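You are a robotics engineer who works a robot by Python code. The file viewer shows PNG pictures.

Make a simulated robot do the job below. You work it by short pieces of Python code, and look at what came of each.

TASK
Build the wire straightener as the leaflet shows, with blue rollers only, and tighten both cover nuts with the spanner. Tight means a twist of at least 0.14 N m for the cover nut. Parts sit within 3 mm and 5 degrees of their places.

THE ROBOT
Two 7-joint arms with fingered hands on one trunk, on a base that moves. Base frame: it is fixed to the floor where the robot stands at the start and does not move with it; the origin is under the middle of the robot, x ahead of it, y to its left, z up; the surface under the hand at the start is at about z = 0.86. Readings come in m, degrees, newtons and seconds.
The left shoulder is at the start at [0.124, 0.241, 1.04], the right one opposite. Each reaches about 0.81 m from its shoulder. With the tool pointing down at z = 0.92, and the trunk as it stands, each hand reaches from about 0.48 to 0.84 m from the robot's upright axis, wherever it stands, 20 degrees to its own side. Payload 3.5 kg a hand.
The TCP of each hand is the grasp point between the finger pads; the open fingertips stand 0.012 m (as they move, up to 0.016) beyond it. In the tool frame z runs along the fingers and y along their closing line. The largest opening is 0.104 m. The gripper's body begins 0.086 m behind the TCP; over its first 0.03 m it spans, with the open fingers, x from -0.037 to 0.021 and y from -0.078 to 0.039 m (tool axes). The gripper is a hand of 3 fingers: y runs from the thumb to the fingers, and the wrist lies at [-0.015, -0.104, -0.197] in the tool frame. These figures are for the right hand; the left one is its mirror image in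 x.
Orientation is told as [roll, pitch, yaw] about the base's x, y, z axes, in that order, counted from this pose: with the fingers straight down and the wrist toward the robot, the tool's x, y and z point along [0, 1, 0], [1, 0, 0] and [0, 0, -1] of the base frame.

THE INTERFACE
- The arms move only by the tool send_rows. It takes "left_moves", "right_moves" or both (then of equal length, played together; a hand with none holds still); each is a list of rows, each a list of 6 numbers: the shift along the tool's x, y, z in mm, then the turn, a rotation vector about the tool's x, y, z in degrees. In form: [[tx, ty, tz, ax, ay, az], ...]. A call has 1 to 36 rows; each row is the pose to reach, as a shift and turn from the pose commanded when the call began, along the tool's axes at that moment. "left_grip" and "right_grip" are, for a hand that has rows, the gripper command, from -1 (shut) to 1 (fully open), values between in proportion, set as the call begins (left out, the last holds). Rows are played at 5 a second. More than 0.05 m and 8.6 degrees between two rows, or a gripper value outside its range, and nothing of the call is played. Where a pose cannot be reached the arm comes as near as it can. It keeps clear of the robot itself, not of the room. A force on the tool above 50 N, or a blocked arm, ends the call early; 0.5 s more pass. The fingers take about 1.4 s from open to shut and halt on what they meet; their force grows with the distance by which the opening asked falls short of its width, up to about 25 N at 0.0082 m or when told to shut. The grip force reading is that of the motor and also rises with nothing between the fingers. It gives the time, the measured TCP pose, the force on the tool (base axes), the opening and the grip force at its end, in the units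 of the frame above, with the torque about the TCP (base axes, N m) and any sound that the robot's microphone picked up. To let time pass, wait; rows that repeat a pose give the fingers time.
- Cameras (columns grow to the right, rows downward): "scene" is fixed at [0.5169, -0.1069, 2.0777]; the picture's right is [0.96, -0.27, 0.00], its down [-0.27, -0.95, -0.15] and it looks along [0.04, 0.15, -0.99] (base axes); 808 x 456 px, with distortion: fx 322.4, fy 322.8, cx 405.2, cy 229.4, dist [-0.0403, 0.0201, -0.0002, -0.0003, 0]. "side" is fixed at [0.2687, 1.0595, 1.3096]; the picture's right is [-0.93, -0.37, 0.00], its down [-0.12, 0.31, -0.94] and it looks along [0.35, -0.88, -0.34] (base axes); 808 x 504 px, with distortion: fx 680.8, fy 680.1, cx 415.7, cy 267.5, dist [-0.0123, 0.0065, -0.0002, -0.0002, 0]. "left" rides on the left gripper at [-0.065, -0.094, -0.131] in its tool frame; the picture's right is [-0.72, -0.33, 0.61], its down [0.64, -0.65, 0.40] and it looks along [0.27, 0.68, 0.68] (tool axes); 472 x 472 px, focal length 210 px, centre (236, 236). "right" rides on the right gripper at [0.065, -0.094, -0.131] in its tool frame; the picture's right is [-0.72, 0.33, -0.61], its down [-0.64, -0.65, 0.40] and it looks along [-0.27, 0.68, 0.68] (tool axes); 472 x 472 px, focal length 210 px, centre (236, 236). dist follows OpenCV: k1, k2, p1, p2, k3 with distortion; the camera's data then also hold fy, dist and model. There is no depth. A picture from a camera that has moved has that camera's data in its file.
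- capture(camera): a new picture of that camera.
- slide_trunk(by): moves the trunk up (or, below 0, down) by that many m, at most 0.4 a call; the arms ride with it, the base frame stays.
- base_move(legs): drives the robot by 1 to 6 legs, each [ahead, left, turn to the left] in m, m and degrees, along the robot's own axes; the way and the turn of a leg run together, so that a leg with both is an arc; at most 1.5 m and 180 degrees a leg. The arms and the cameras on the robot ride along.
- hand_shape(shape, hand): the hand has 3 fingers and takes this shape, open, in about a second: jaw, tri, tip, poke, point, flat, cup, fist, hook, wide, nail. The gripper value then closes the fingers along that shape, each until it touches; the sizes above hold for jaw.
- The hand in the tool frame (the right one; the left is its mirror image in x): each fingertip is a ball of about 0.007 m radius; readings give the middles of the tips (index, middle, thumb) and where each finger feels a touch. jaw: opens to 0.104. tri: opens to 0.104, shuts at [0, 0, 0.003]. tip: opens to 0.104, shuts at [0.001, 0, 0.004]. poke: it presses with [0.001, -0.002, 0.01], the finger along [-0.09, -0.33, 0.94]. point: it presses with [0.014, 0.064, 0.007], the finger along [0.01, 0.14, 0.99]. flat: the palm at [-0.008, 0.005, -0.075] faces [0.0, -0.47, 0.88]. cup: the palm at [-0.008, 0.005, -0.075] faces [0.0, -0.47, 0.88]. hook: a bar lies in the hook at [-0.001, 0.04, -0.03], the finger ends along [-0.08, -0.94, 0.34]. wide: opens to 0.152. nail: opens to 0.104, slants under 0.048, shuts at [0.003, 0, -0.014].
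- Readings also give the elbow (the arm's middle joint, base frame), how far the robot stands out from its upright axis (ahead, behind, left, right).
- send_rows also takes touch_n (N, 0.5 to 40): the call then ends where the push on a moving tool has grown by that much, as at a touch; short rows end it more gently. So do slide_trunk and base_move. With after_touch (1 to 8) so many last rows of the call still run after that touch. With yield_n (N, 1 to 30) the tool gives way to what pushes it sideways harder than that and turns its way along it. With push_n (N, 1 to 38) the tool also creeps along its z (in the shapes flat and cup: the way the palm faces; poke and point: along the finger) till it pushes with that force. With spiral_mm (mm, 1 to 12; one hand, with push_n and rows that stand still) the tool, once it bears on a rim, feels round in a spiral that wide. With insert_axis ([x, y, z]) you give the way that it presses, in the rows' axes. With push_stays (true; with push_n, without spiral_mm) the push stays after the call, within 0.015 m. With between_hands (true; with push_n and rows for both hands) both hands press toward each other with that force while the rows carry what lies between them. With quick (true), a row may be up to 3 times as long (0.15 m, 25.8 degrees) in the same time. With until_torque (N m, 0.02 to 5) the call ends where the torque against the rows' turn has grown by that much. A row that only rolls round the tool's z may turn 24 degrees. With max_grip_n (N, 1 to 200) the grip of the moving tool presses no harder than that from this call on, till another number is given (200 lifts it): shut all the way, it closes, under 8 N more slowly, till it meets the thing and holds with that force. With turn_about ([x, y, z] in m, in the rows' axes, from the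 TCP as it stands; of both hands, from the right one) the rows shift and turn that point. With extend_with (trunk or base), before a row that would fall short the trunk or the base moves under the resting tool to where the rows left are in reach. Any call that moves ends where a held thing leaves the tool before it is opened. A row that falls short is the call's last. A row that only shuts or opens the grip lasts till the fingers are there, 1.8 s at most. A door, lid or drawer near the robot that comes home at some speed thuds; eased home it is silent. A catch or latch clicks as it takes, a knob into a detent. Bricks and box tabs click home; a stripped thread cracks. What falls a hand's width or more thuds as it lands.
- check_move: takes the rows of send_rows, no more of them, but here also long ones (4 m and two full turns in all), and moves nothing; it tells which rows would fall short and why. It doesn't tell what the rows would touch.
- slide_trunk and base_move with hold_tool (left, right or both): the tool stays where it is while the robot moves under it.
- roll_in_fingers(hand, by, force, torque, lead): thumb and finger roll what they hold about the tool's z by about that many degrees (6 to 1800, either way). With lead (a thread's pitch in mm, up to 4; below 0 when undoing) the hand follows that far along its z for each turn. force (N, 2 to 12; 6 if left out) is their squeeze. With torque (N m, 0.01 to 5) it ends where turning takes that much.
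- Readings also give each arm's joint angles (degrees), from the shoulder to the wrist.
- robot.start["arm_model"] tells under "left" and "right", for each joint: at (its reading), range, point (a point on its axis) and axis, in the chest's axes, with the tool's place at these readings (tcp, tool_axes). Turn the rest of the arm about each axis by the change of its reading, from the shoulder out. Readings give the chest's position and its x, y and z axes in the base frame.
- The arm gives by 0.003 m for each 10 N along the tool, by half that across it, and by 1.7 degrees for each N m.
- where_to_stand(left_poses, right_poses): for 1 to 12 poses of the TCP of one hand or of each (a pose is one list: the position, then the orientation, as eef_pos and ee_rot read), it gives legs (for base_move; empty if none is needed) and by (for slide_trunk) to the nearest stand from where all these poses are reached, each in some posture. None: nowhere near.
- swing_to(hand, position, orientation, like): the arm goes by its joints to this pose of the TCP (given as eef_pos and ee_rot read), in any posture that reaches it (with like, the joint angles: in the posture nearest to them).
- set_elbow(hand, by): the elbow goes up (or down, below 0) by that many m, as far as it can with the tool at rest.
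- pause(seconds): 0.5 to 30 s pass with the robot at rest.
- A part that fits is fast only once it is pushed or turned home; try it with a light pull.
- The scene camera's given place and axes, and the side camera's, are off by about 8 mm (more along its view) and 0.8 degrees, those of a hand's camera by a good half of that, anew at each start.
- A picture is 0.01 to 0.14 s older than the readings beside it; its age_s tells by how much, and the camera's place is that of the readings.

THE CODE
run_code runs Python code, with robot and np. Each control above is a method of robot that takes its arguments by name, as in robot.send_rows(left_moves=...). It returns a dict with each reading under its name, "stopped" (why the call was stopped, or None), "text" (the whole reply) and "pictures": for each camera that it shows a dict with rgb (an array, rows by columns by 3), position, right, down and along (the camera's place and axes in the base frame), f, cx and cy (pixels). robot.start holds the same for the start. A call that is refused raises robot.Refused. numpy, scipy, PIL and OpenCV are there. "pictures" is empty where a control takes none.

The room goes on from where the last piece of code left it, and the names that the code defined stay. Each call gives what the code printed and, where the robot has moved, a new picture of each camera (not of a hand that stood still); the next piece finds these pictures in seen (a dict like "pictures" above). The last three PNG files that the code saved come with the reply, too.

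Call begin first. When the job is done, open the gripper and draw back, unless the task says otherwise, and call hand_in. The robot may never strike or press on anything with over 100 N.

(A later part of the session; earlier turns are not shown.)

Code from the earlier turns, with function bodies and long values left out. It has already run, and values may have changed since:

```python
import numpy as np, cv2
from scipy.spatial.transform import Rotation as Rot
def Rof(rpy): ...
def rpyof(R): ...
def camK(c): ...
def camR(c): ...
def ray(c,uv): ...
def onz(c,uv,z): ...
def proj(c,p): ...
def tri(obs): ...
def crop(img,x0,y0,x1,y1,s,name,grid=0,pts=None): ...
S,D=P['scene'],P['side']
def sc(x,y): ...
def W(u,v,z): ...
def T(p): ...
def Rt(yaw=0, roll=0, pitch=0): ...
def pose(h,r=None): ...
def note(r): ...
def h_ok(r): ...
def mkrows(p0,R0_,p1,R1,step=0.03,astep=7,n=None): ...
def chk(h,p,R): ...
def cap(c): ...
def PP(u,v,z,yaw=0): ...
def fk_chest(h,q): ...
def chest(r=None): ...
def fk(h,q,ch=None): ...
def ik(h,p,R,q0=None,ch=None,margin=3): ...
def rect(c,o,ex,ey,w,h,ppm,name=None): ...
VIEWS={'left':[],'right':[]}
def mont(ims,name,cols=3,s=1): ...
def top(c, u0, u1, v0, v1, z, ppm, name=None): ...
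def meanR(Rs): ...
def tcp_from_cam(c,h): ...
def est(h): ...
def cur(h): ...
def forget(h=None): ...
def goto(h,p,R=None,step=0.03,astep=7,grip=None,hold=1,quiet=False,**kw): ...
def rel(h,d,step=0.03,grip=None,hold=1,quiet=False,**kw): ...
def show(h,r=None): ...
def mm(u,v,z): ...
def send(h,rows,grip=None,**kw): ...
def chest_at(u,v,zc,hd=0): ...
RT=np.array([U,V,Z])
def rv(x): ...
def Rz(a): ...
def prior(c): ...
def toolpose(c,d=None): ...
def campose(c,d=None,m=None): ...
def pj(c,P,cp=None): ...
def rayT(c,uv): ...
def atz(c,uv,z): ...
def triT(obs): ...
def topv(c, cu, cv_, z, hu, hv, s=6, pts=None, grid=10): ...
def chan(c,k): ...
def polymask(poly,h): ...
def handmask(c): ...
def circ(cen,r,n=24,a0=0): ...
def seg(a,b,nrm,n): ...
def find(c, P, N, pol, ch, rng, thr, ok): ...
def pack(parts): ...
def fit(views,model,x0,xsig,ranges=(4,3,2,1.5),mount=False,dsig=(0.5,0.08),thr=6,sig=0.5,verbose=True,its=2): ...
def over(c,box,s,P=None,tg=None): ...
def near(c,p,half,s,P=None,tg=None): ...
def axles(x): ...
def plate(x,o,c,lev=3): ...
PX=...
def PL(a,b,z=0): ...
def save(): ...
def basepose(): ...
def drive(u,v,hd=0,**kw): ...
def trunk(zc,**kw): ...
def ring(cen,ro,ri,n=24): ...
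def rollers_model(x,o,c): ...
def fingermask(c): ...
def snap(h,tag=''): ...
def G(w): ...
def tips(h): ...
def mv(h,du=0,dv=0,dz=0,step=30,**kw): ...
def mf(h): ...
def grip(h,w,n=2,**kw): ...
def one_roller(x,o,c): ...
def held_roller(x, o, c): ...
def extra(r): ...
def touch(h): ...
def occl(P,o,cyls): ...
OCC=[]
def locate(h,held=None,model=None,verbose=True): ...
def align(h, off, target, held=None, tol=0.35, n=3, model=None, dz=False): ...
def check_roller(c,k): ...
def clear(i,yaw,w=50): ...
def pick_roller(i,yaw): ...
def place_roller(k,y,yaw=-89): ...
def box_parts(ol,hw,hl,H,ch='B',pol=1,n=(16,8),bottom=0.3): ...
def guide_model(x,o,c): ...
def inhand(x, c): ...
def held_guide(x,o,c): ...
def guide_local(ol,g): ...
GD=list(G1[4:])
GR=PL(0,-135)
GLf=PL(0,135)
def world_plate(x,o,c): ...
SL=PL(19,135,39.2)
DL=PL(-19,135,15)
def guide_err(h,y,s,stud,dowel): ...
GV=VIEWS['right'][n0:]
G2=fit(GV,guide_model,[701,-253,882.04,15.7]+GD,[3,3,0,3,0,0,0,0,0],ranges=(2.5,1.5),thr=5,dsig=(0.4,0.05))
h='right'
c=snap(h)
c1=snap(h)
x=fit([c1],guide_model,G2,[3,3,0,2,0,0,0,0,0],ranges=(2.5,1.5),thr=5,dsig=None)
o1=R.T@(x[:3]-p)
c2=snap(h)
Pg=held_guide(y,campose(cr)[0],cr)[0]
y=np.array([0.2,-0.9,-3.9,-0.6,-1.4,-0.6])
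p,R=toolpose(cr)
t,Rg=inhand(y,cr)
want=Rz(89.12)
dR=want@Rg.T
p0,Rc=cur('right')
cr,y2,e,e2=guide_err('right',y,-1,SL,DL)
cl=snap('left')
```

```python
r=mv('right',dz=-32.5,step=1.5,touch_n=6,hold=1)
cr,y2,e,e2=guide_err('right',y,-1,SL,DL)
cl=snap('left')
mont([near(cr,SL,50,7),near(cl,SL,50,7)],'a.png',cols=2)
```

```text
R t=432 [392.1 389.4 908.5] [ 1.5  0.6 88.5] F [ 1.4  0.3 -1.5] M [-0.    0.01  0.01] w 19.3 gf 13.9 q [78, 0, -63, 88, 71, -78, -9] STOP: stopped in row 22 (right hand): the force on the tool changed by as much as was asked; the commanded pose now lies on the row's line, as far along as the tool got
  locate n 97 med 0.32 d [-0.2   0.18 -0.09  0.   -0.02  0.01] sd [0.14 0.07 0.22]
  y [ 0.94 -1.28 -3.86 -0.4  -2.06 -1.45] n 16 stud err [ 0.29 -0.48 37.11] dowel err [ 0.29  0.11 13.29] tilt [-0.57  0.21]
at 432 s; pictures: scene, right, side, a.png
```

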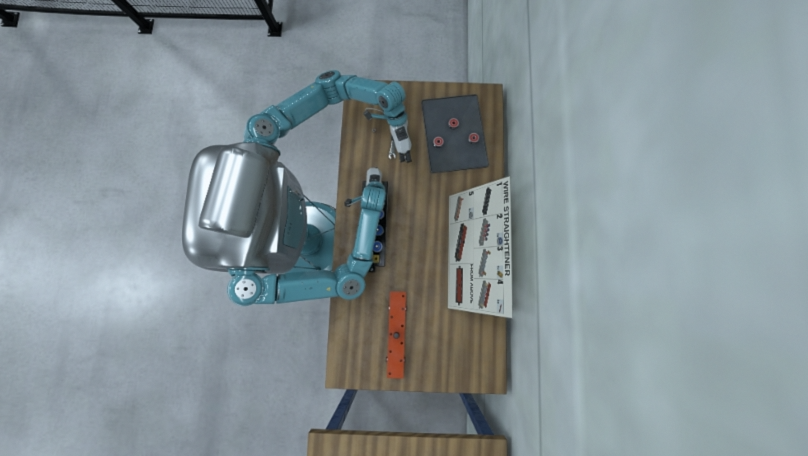

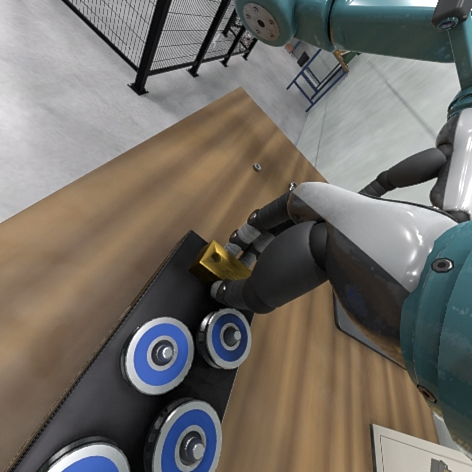

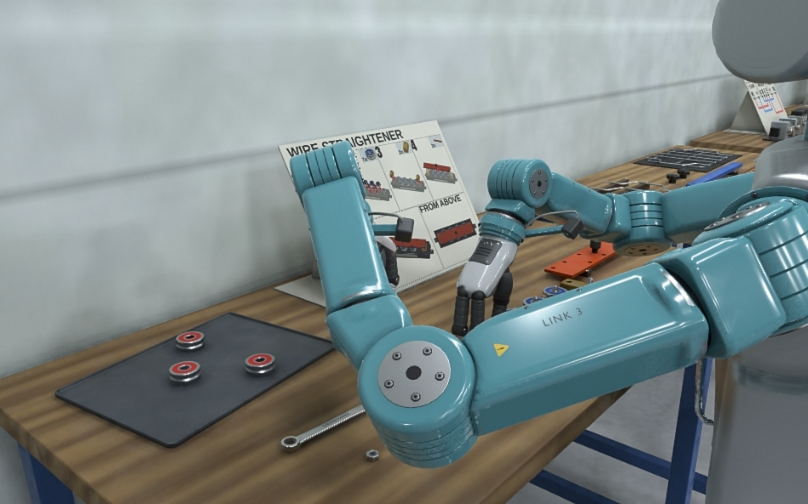

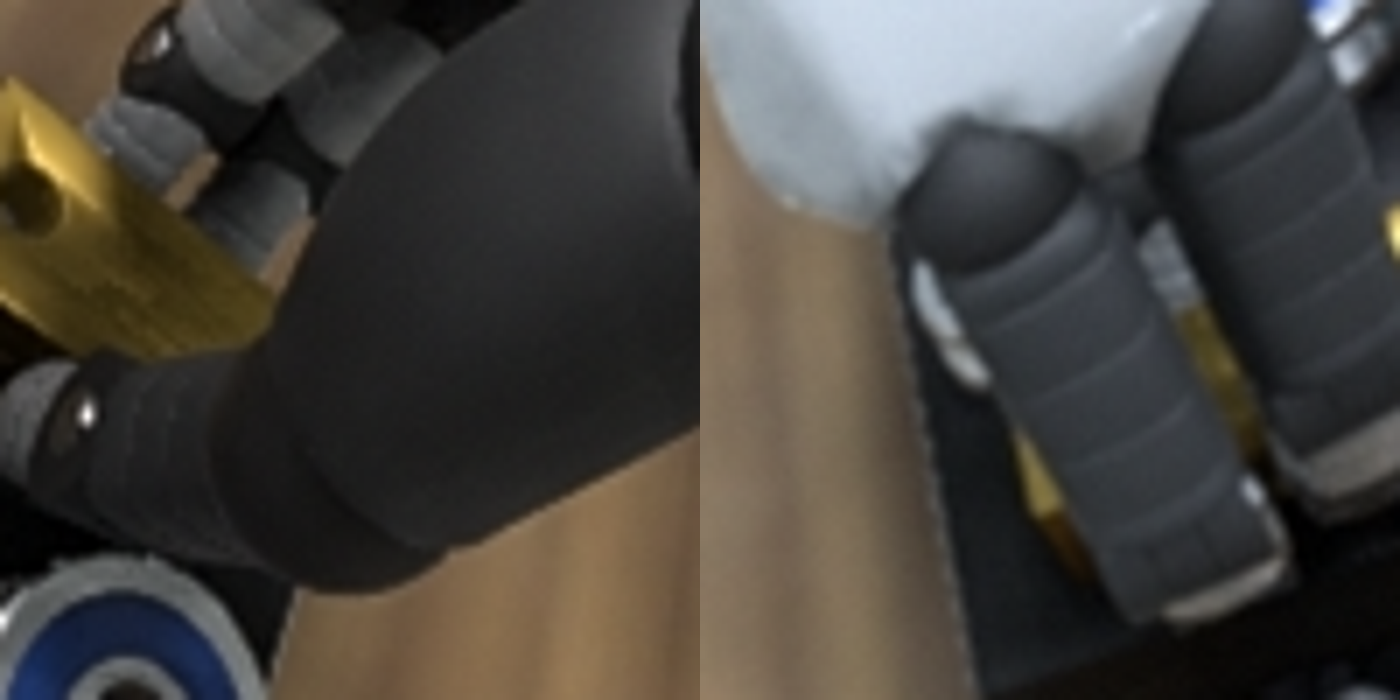

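```python
grip('right',31)
mv('right',dz=55,step=8,hold=2)
OCC.append((GLf[0],GLf[1],31,888,911))
cr=locate('right'); cl=snap('left')
goto('left',mm(470,600,1080),Rt(-45),step=0.03)
goto('right',mm(430,290,1000),Rt(30),hold=2); c3=locate('right')
goto('right',mm(430,130,990),Rt(30),hold=2); c4=locate('right')
xs=[fit([cr,c3,c4],guide_model,[g[0],g[1],910.5,89.1]+GD,[1,1,2,2,0,0,0,0,0],ranges=(2,1.2),thr=5,dsig=None) for g in (GLf,GR)]
mont([near(cr,GLf+[0,0,22],40,7),near(cl,GLf+[0,0,22],40,7),over(c3,(0,150,280,430),2),over(c4,(0,100,280,380),2)],'a.png',cols=2)
```

```text
R t=434 [392.1 389.4 908.6] [ 1.5  0.6 88.6] F [ 0.3 -0.1 -0.3] M [-0.03  0.    0.01] w 29.4 gf 0.1 q [78, 0, -63, 88, 71, -78, -10] 
R t=436 [391.8 388.5 964.2] [ 1.5  0.6 88.6] F [ 0.3  0.1 -1.3] M [ 0.02 -0.02  0.01] w 29.4 gf 0.1 q [85, -1, -61, 88, 76, -81, -7] 
  locate n 139 med 0.24 d [ 0.3   0.16 -0.45  0.01 -0.03 -0.  ] sd [0.14 0.08 0.24]
L t=438 [ 471.3  597.4 1081.5] [  0.1  -0.1 -44.9] F [-0.3  0.   0.4] M [-0.01  0.02 -0.01] w 31.1 gf 0.1 q [81, 59, -27, 95, 91, -99, -12] 
R t=440 [430.3 288.9 999.4] [ 0.3  0.  30. ] F [-0.8  0.1 -0.1] M [0. 0. 0.] w 29.4 gf 0.0 q [90, 12, -63, 111, 54, -97, 55] 
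  locate n 283 med 0.14 d [-0.46  0.2  -0.38  0.    0.01 -0.01] sd [0.11 0.11 0.16]
R t=442 [431.9 130.1 992.3] [ 0.3 -0.1 30.2] F [-0.4 -1.1  0.7] M [ 0.    0.03 -0.02] w 29.4 gf 0.0 q [83, 41, -52, 125, 66, -91, 42] 
  locate n 273 med 0.13 d [-0.32  0.23  0.31 -0.06  0.02  0.01] sd [0.14 0.11 0.21]
fit n 154 med|r| 0.23 x [391.56 387.89 912.21  88.36  12.97  28.86  21.33  18.99   4.18] sd [0.12 0.18 0.23 0.28]
fit n 75 med|r| 0.17 x [387.65 118.86 912.03  89.22  12.97  28.86  21.33  18.99   4.18] sd [0.19 0.12 0.39 0.3 ]
at 442 s; pictures: scene, right, left, side, a.png
```

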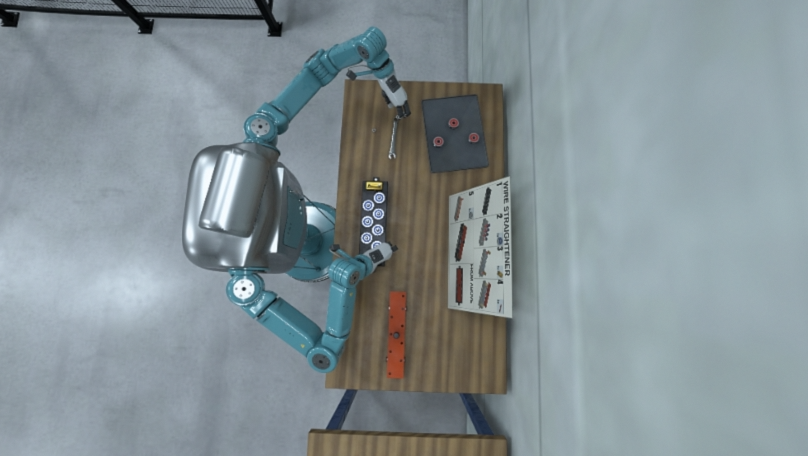

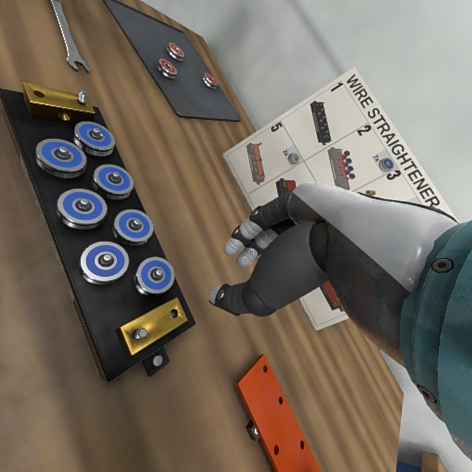

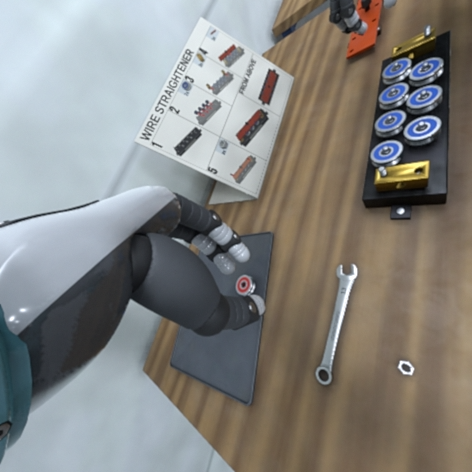

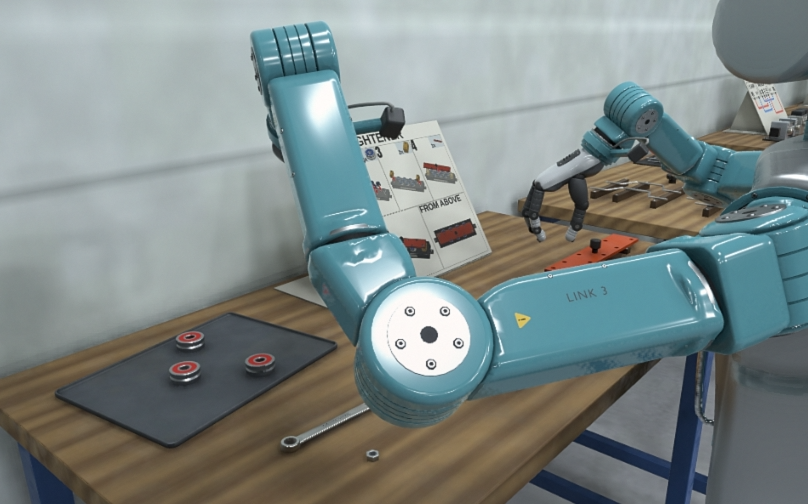

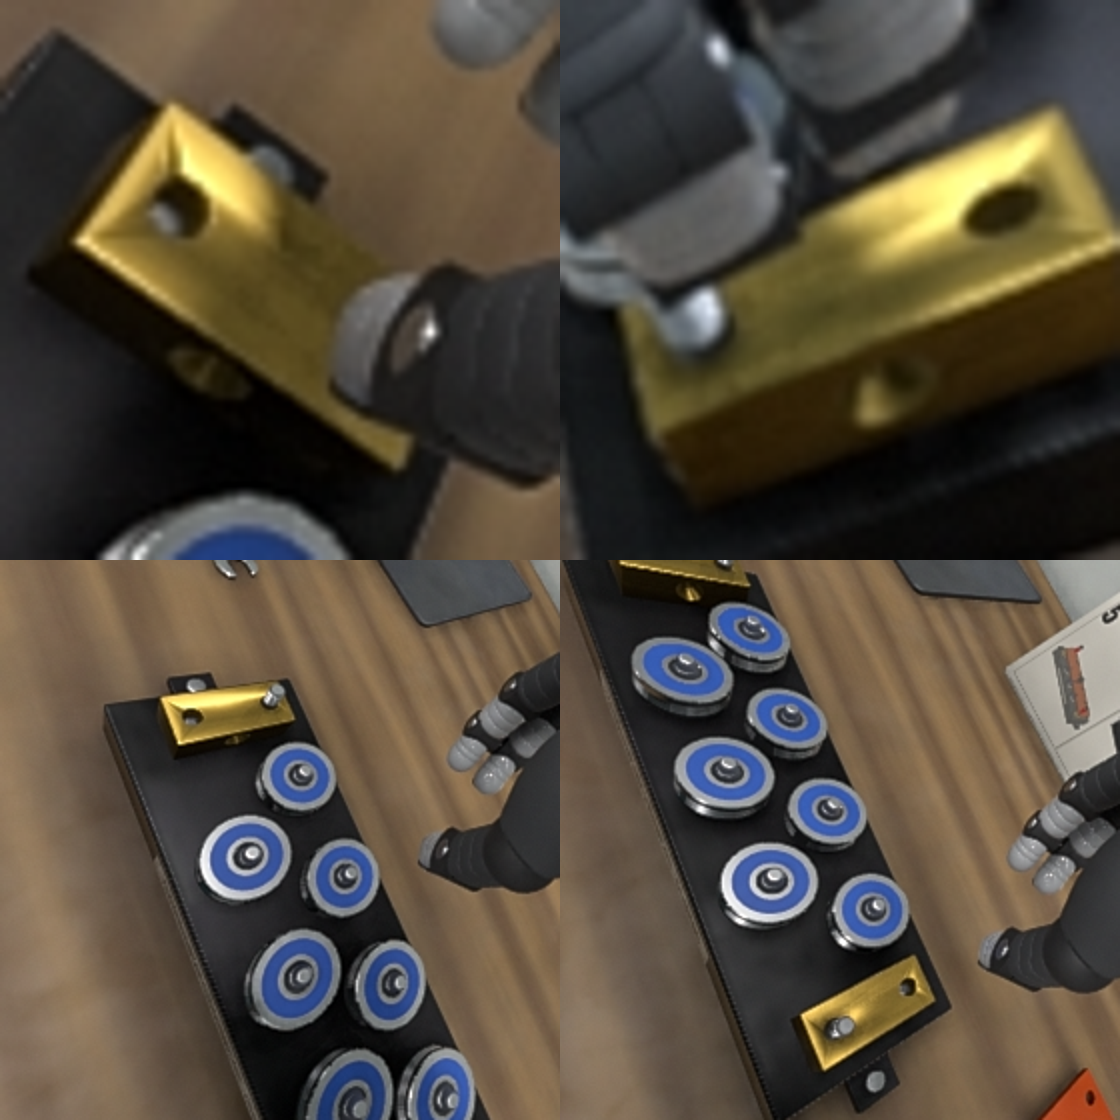

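```python
lib10=r'''
CD=[29,148,4.3,4.0,5.]
def cover_holes(): return [(19,135),(-19,-135)]+axles(PX)
def cover_local(ol,g,knob=True):
    parts=[(P,N,-1,'R',ok,.5) for (P,N,_,_,ok,_) in box_parts(ol,g[0],g[1],g[4],n=(50,12),bottom=0)]
    for i,a in enumerate(cover_holes()):
        P,N=circ([a[0],a[1],0],g[2] if i<2 else g[3],12); parts.append((P,N,1,'R',True,1.))
    P,N,pol,ch,ok,w=pack(parts)
    return P,N,pol,ch,ok&~occl(P,ol,[(0,0,13,0,27)]),w
def cover_model(x,o,c):
    R=Rz(x[3]); P,N,pol,ch,ok,w=cover_local(R.T@(o-x[:3]),x[4:9]); return P@R.T+x[:3],N@R.T,pol,ch,ok,w
def held_cover(x,o,c):
    t,R=inhand(x,c); P,N,pol,ch,ok,w=cover_local(R.T@(o-t),CD); return P@R.T+t,N@R.T,pol,ch,ok,w
'''
open('lib10.py','w').write(lib10); exec(lib10)
CV=VIEWS['right'][18:22]
h1=triT([(CV[0],(160,271)),(CV[1],(79,216)),(CV[2],(116,135))]); h2=triT([(CV[1],(229,424)),(CV[2],(125,355)),(CV[3],(72,410))]); print(h1,h2)
print('knob',triT([(CV[0],(238,363)),(CV[1],(163,318)),(CV[2],(125,214)),(CV[3],(40,229))]))
cen=(h1[0]+h2[0])/2; d=h1[0]-h2[0]; yw=np.degrees(np.arctan2(d[1],d[0])-np.arctan2(135,19)); print(cen,yw,np.linalg.norm(d))
CX=fit(CV+[VIEWS['right'][16]],cover_model,np.r_[cen,yw,CD],[5,5,5,2,3,4,1,1,0],ranges=(3,2,1.5,1.2),thr=6,dsig=(0.4,0.05))
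CD=list(CX[4:])
mont([over(CV[1],(0,180,280,460),3,cover_model(CX,campose(CV[1])[0],CV[1])[0]),near(CV[2],CX[:3]+[0,0,12],35,12),near(VIEWS['left'][11],CX[:3]+[0,0,12],35,12),np.array(crop(D,560,215,630,285,12,None))],'a.png',cols=2)
```

```text
(array([504.2654, -14.0736, 877.7838]), [array([ 0.5, -1.1]), array([0.4, 0.7]), array([-0.8, -0.2])]) (array([ 463.1153, -284.0468,  876.0327]), [array([ 0.3, -0.8]), array([-1.4, -0.7]), array([1.1, 1.1])])
knob (array([ 483.3742, -147.8457,  900.8023]), [array([ 0.5, -1.2]), array([0.2, 0.2]), array([-1.7, -1.5]), array([1.1, 2.1])])
[ 483.6903 -149.0602  876.9083] -0.6552566361379374 273.0969360281501
fit n 766 med|r| 0.09 x [ 483.41 -148.27  878.58   -0.88   29.14  150.11    4.24    4.24    5.  ] sd [0.2  0.19 0.23 0.03 0.07 0.11 0.05 0.03]
at 442 s; pictures: a.png
```

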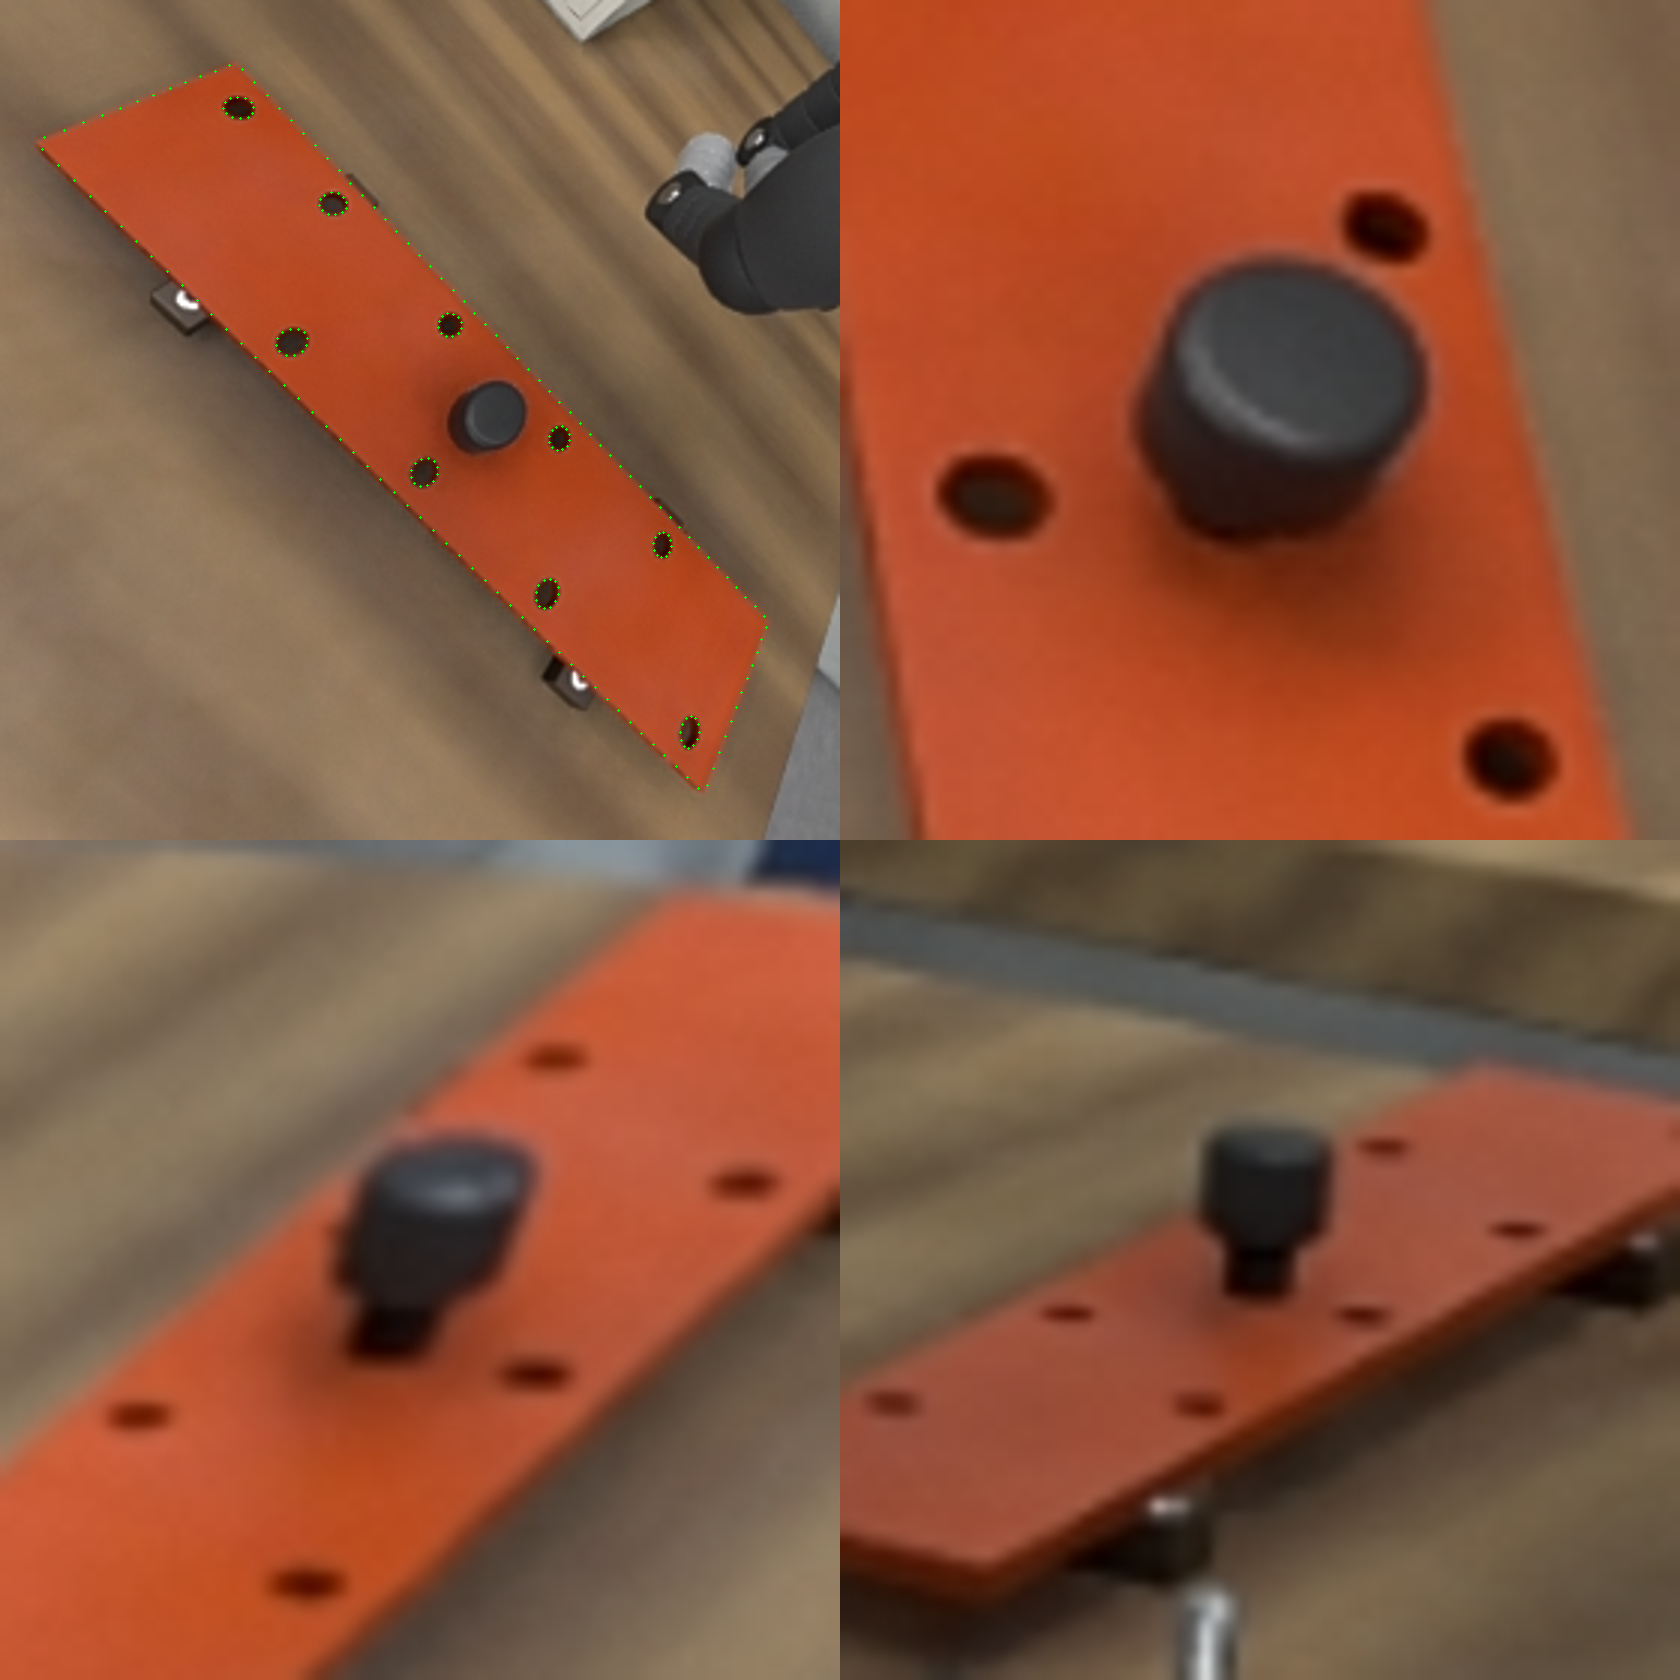

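```python
h='right'
goto(h,mm(CX[0],CX[1],990),Rt(35),grip=G(38),quiet=True)
goto(h,mm(CX[0],CX[1],925),Rt(35),step=0.015,hold=2)
def cover_loc(x,o,c): return cover_model(CX,o,c)
c=locate(h,model=cover_loc); p,R=toolpose(c)
def knob(x,o,c):
    dv=(o-CX[:3])[:2]; dv/=np.linalg.norm(dv)
    P,N=circ([CX[0],CX[1],x[0]],x[1],32); cs=N[:,:2]@dv
    Q,M=circ([CX[0],CX[1],x[2]],x[1],32)
    return pack([(P,N,1,'R',cs<-0.2,1.),(Q,M,1,'R',(cs>0.2)&(cs<0.7),1.)])
k=fit([c]+CV,knob,[902,10,889],[4,2,4],ranges=(3,2,1.5),dsig=None)
mont([near(c,CX[:3]+[0,0,20],50,7,knob(k,campose(c)[0],c)[0]),near(CV[2],CX[:3]+[0,0,12],25,14,knob(k,campose(CV[2])[0],CV[2])[0])],'a.png',cols=2)
e=np.r_[CX[:2],k[0]]-(p+R@np.array([0,-1.5,0])); print(e)
```

```text
R t=446 [ 482.4 -148.   925.6] [ 0.1 -0.  34.9] F [ 0.6 -0.   0.1] M [-0.03 -0.02  0.01] w 34.9 gf 0.0 q [61, 73, -39, 96, 92, -66, -19] 
  locate n 156 med 0.11 d [-0.46 -0.64 -0.07 -0.06  0.02  0.04] sd [0.1  0.09 0.11]
fit n 92 med|r| 0.10 x [904.3   10.51 890.04] sd [0.28 0.13 0.64]
[  2.5704   0.9293 -21.2343]
at 446 s; pictures: scene, right, side, a.png
```

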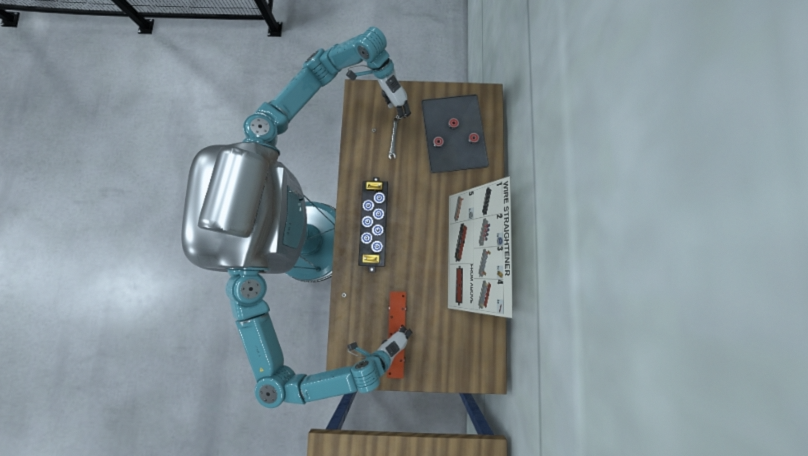

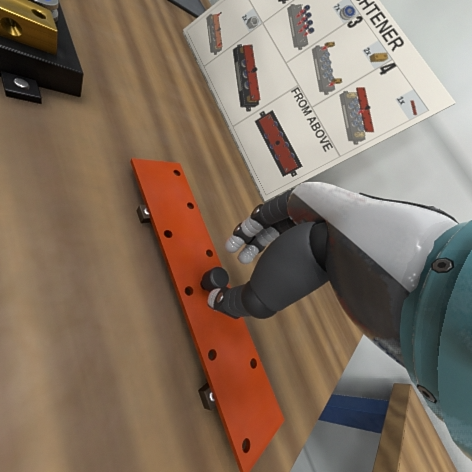

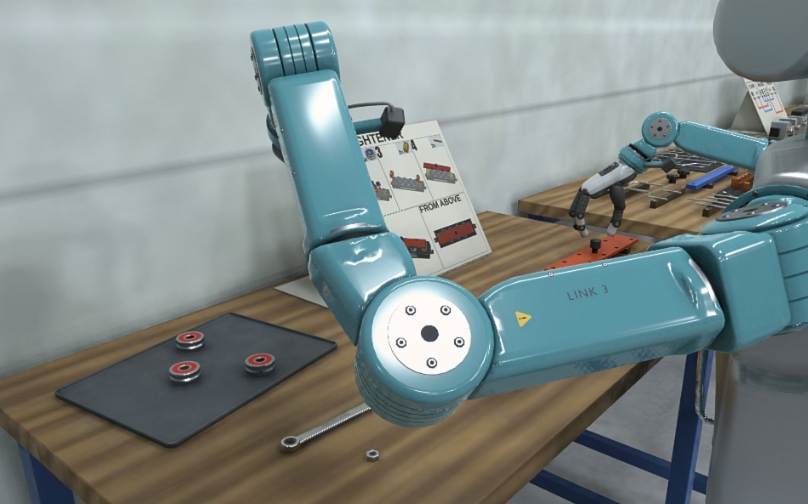

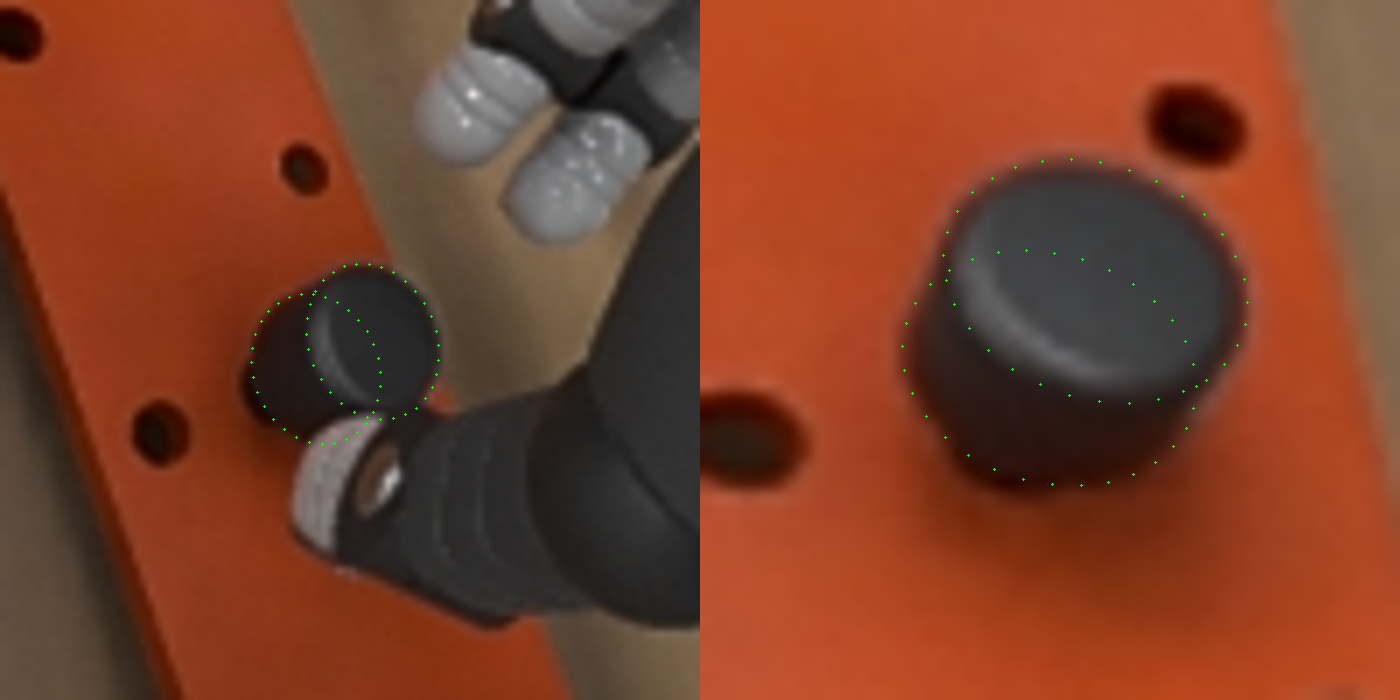

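```python
mv(h,e[0],e[1],0,hold=2,quiet=True)
mv(h,dz=e[2]-4.5,step=4,touch_n=4,hold=1)
grip(h,0,max_grip_n=22); print(touch(h),tips(h))
c1=snap(h); p,R=toolpose(c1)
def rel_pose(c,t,Rw):
    p,R=toolpose(c); A=np.array([[0,1,0],[1,0,0],[0,0,-1.]]); return np.r_[R.T@(t-p),Rot.from_matrix(R.T@Rw@A.T).as_rotvec(degrees=True)]
y0=rel_pose(c1,CX[:3],Rz(CX[3])); print(y0)
y1=fit([c1],held_cover,y0,[3,3,3,3,3,3],ranges=(3,2,1.2),thr=6,dsig=None,sig=0.3)
mv(h,dz=12,step=3,hold=3); print(mf(h),touch(h))
c2=snap(h); y=fit([c2],held_cover,y1,[3,3,3,3,3,3],ranges=(5,3,2,1.2),thr=6,dsig=None,sig=0.3)
t,Rg=inhand(y,c2); print(t,Rot.from_matrix(Rg).as_rotvec(degrees=True))
mont([over(c2,(100,130,330,472),3,held_cover(y,campose(c2)[0],c2)[0])],'a.png',cols=1)
```

```text
R t=448 [ 487.  -148.7  897.8] [ 0.2  0.  34.9] F [-0.1  0.1  0.6] M [-0.04  0.02  0.01] w 34.9 gf 0.1 q [58, 72, -40, 95, 91, -63, -21] 
R t=450 [ 487.1 -148.7  897.9] [ 0.2 -0.  34.9] F [-0.3 -0.3 -0.1] M [ 0.04 -0.04  0.01] w 10.9 gf 15.3 q [58, 72, -40, 95, 91, -63, -21] 
['right_touch: [[0.0073, 0.0069, 0.0042], [-0.0045, 0.0048, 0.0025], [0.0006, -0.0133, 0.0033]]'] [[9.4, 10.8, 5.1], [-8.7, 7.9, 2.7], [-0.3, -18.0, 3.2]]
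[ 2.2255 -3.322  19.5053 -0.0198 -0.1705 35.7606]
fit n 142 med|r| 0.10 x [ 2.   -2.78 19.91 -0.17 -0.04 35.79] sd [0.06 0.06 0.07 0.13 0.06 0.04]
R t=452 [ 486.7 -147.8  909.7] [ 0.2 -0.  34.9] F [ 0.1 -0.2 -7.7] M [-0.01 -0.01 -0.01] w 8.0 gf 22.0 q [59, 72, -40, 95, 91, -65, -20] 
[ 0.04  0.19 -7.8 ] ['right_touch: [[0.0057, 0.0073, 0.0048], [-0.0047, 0.0044, 0.005], [0.0006, -0.0122, 0.0033]]']
fit n 141 med|r| 0.16 x [ 1.94 -2.89 21.33  0.53 -1.89 35.73] sd [0.06 0.06 0.08 0.14 0.07 0.04]
[ 483.5963 -147.7594  888.5862] [-1.8142  0.0303 -0.8161]
at 452 s; pictures: scene, right, side, a.png
```

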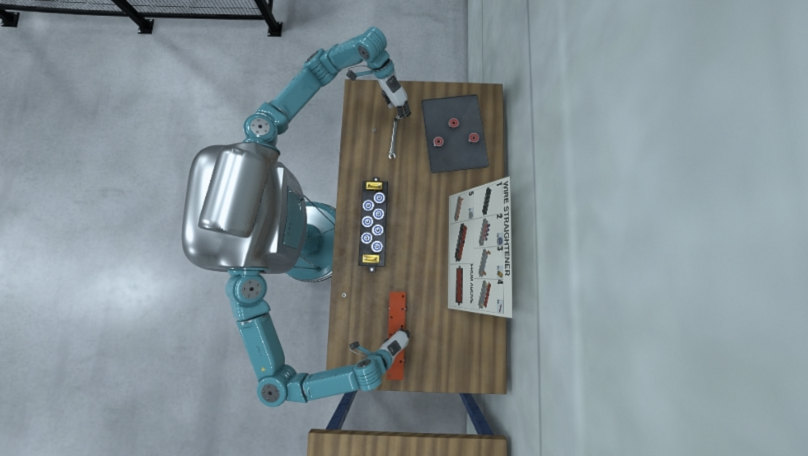

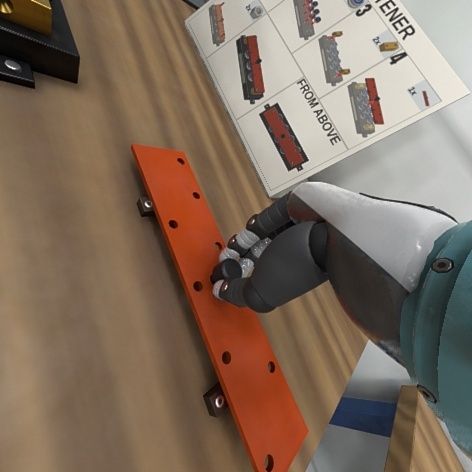

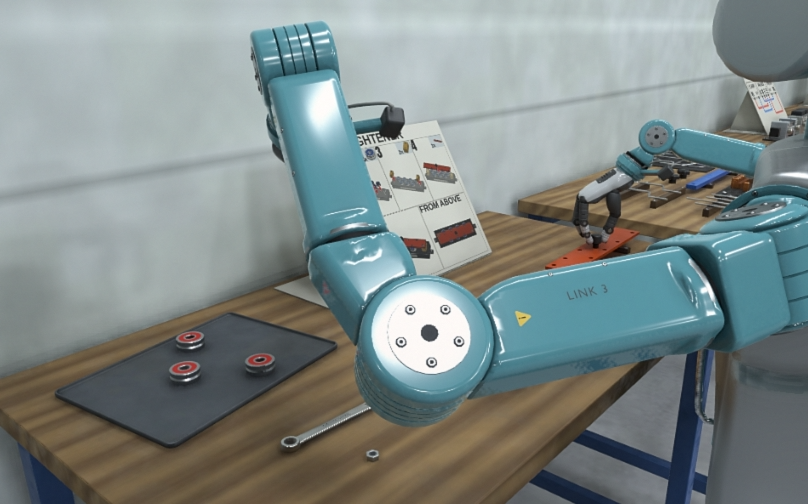

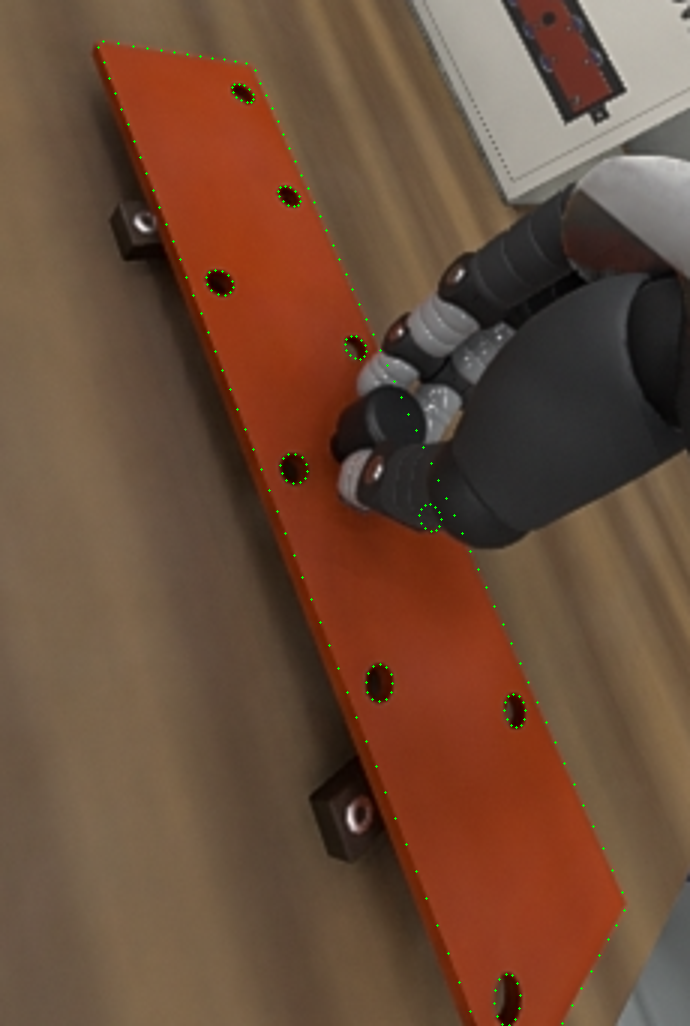

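```python
def cover_now(h,y,loc=False,rng=(4,2,1.2)):
    c=snap(h); y=fit([c],held_cover,y,[3,3,3,3,3,3],ranges=rng,thr=6,dsig=None,sig=0.3,verbose=False)
    t,Rg=inhand(y,c); print('  y',np.round(y,2),'n',fit.n,'med %.2f'%fit.med,'world',np.round(t,1),np.round(Rot.from_matrix(Rg).as_rotvec(degrees=True),2)); return c,y
for i in range(2):
    note(robot.pause(seconds=4)); show(h); c,y=cover_now(h,y)
```

```text
R t=456 [ 486.7 -147.8  909.6] [ 0.2 -0.  34.9] F [ 0.   0.2 -6.6] M [-0.03 -0.07  0.02] w 7.9 gf 22.1 q [59, 72, -40, 95, 91, -65, -20] 
  y [ 1.67 -2.87 21.44  1.   -1.71 34.84] n 144 med 0.17 world [ 483.8 -147.9  888.3] [-1.78  0.53  0.07]
R t=460 [ 486.7 -147.8  909.6] [ 0.2 -0.  34.9] F [ 0.4 -0.5 -8.5] M [ 0.02 -0.02 -0.03] w 7.9 gf 21.5 q [59, 72, -40, 95, 91, -65, -20] 
  y [ 1.66 -2.86 21.46  1.   -1.7  34.84] n 145 med 0.15 world [ 483.8 -147.9  888.3] [-1.77  0.53  0.08]
at 460 s; pictures: scene, side
```

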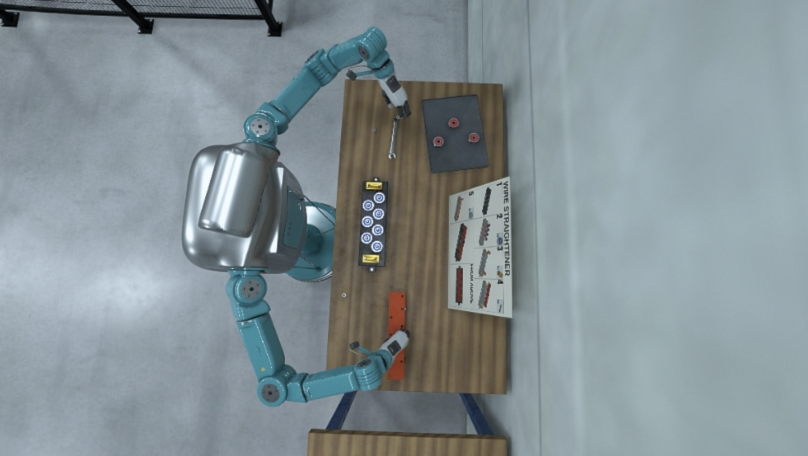

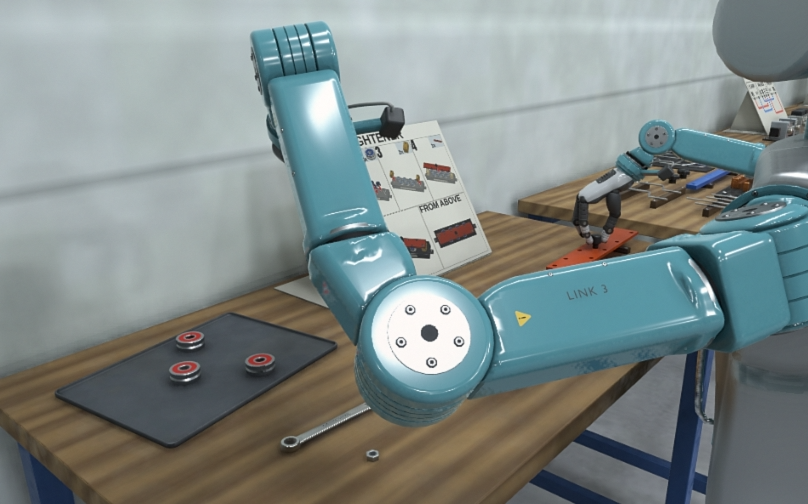

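```python
def smooth(h,p,R=None,n=12,hold=2,quiet=False,**kw):
    p0,Rc=cur(h); R1=Rc if R is None else R
    row=np.array(mkrows(p0,Rc,np.array(p,float),R1,n=1)[0]); s=(1-np.cos(np.pi*np.arange(1,n+1)/n))/2
    r=send(h,[list(row*a) for a in s]+[list(row)]*hold,**kw)
    if not quiet: show(h)
    return r
def correct_to(h,c,y,tw,Rw,**kw):
    # move so that the held thing (pose y in the hand) comes to tw,Rw
    t,Rg=inhand(y,c); p,R=toolpose(c); dR=Rw@Rg.T; p1=tw+dR@(p-t)
    p0,Rc=cur(h); return smooth(h,p0+RT.T@(p1-p)/1000,RT.T@dR@RT@Rc,**kw)
correct_to(h,c,y,np.array([485,-148,910.]),Rz(-0.88),n=6)
c,y=cover_now(h,y)
p0,Rc=cur(h); smooth(h,p0+mm(10,400,0),n=30)
c,y=cover_now(h,y)
p0,Rc=cur(h); smooth(h,p0+mm(0,0,48),n=8)
c,y=cover_now(h,y)
correct_to(h,c,y,np.array([PX[0],PX[1],955.]),Rz(-0.88),n=14)
c,y=cover_now(h,y)
mont([over(c,(60,100,330,472),3,np.r_[held_cover(y,campose(c)[0],c)[0],plate(PX,campose(c)[0],c,1)[0]])],'a.png',cols=1)
```

```text
R t=461 [ 488.7 -148.5  931.1] [ 1.4 -1.4 33.9] F [-0.   0.1 -7.6] M [-0.03 -0.03  0.03] w 6.7 gf 22.0 q [61, 72, -38, 94, 93, -67, -19] 
  y [ 2.66 -2.77 22.37  1.92 -5.64 36.55] n 136 med 0.16 world [ 485.2 -147.2  908.3] [-3.89 -0.11 -2.71]
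R t=464 [488.8 -75.3 935.3] [ 1.4 -1.4 33.9] F [ 0.3 -0.5 -0.2] M [ 0.   -0.01 -0.05] w 0.2 gf 8.3 q [66, 68, -42, 104, 85, -67, -4] STOP: stopped in row 10 (right hand): the held thing left the tool; the commanded pose is now the measured one
  y [ 2.12 -1.2  22.63  4.83 -5.29 37.35] n 13 med 0.32 world [487.1 -73.4 912.6] [-4.39  2.72 -3.43]
R t=466 [488.1 -74.3 982. ] [ 1.4 -1.4 33.9] F [ 0.6  0.4 -0.3] M [ 0.03 -0.01 -0.01] w 0.2 gf 21.9 q [72, 66, -40, 103, 87, -75, -3] 
  y [ 3.72 -1.6  24.18  8.86 -3.8  36.87] n 24 med 0.39 world [485.1 -71.1 958.1] [-4.21  6.92 -2.88]
R t=470 [392.8 246.8 980.1] [ 0.7 -9.4 35.9] F [-0.1  0.5 -0.5] M [0.   0.03 0.03] w 0.2 gf 21.6 q [80, 25, -60, 132, 47, -92, 54] 
  y [ 5.52 -2.21 20.29  7.28 -5.36 36.05] n 29 med 0.20 world [390.3 252.3 959.6] [-1.16 -2.04 -0.39]
at 470 s; pictures: scene, right, side, a.png
```

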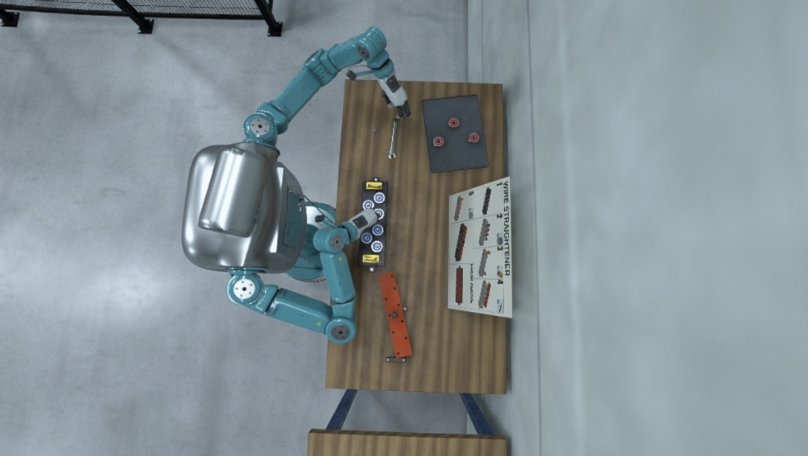

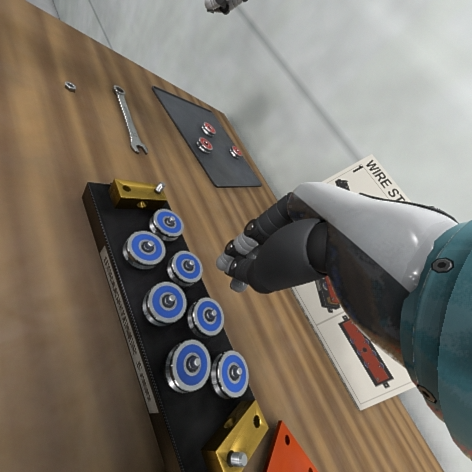

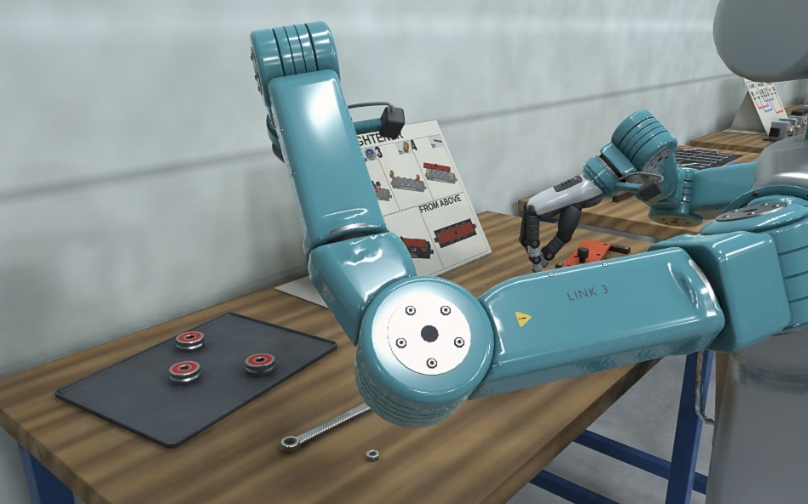

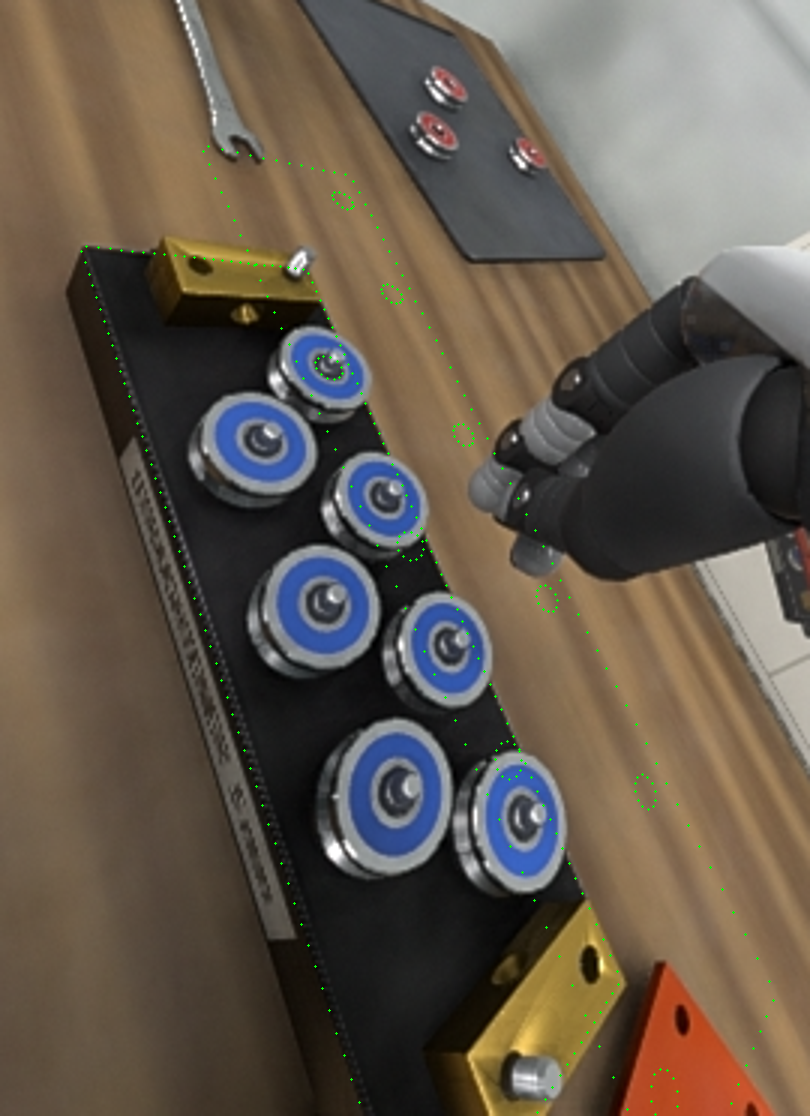

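```python
_send=send
def send(h,rows,grip=None,**kw):
    r=_send(h,rows,grip,**kw)
    if r['stopped'] and 'as much as was asked' not in r['stopped'] and 'torque' not in r['stopped'] and 'spiral_mm' not in kw:
        show(h); raise RuntimeError(r['stopped'])
    return r
forget('right')
goto('right',mm(460,60,1000),Rt(35),grip=G(60),hold=2); ca=snap('right')
goto('right',mm(500,-60,980),Rt(35),hold=2); cb=snap('right')
goto('right',mm(500,-170,980),Rt(35),hold=2); cc=snap('right')
mont([ca,cb,cc],'a.png')
crop(cap('scene'),340,250,450,390,7,'b.png');
```

```text
R t=474 [ 460.1   59.9 1001.6] [ 0.1 -0.1 35.2] F [0.3 0.5 0.5] M [0.02 0.03 0.  ] w 58.6 gf 0.1 q [80, 51, -45, 118, 75, -85, 22] 
R t=475 [501.6 -58.9 980.4] [ 0.1 -0.1 35.2] F [ 0.4  0.2 -0.1] M [-0.01 -0.    0.01] w 58.6 gf 0.1 q [73, 61, -40, 102, 83, -78, -2] 
R t=476 [ 499.6 -168.7  978.7] [ 0.1 -0.1 35.2] F [0.4 0.  0.9] M [ 0.05 -0.02  0.01] w 58.6 gf 0.2 q [72, 68, -38, 87, 92, -78, -22]
at 477 s; pictures: scene, right, side, a.png, b.png
```

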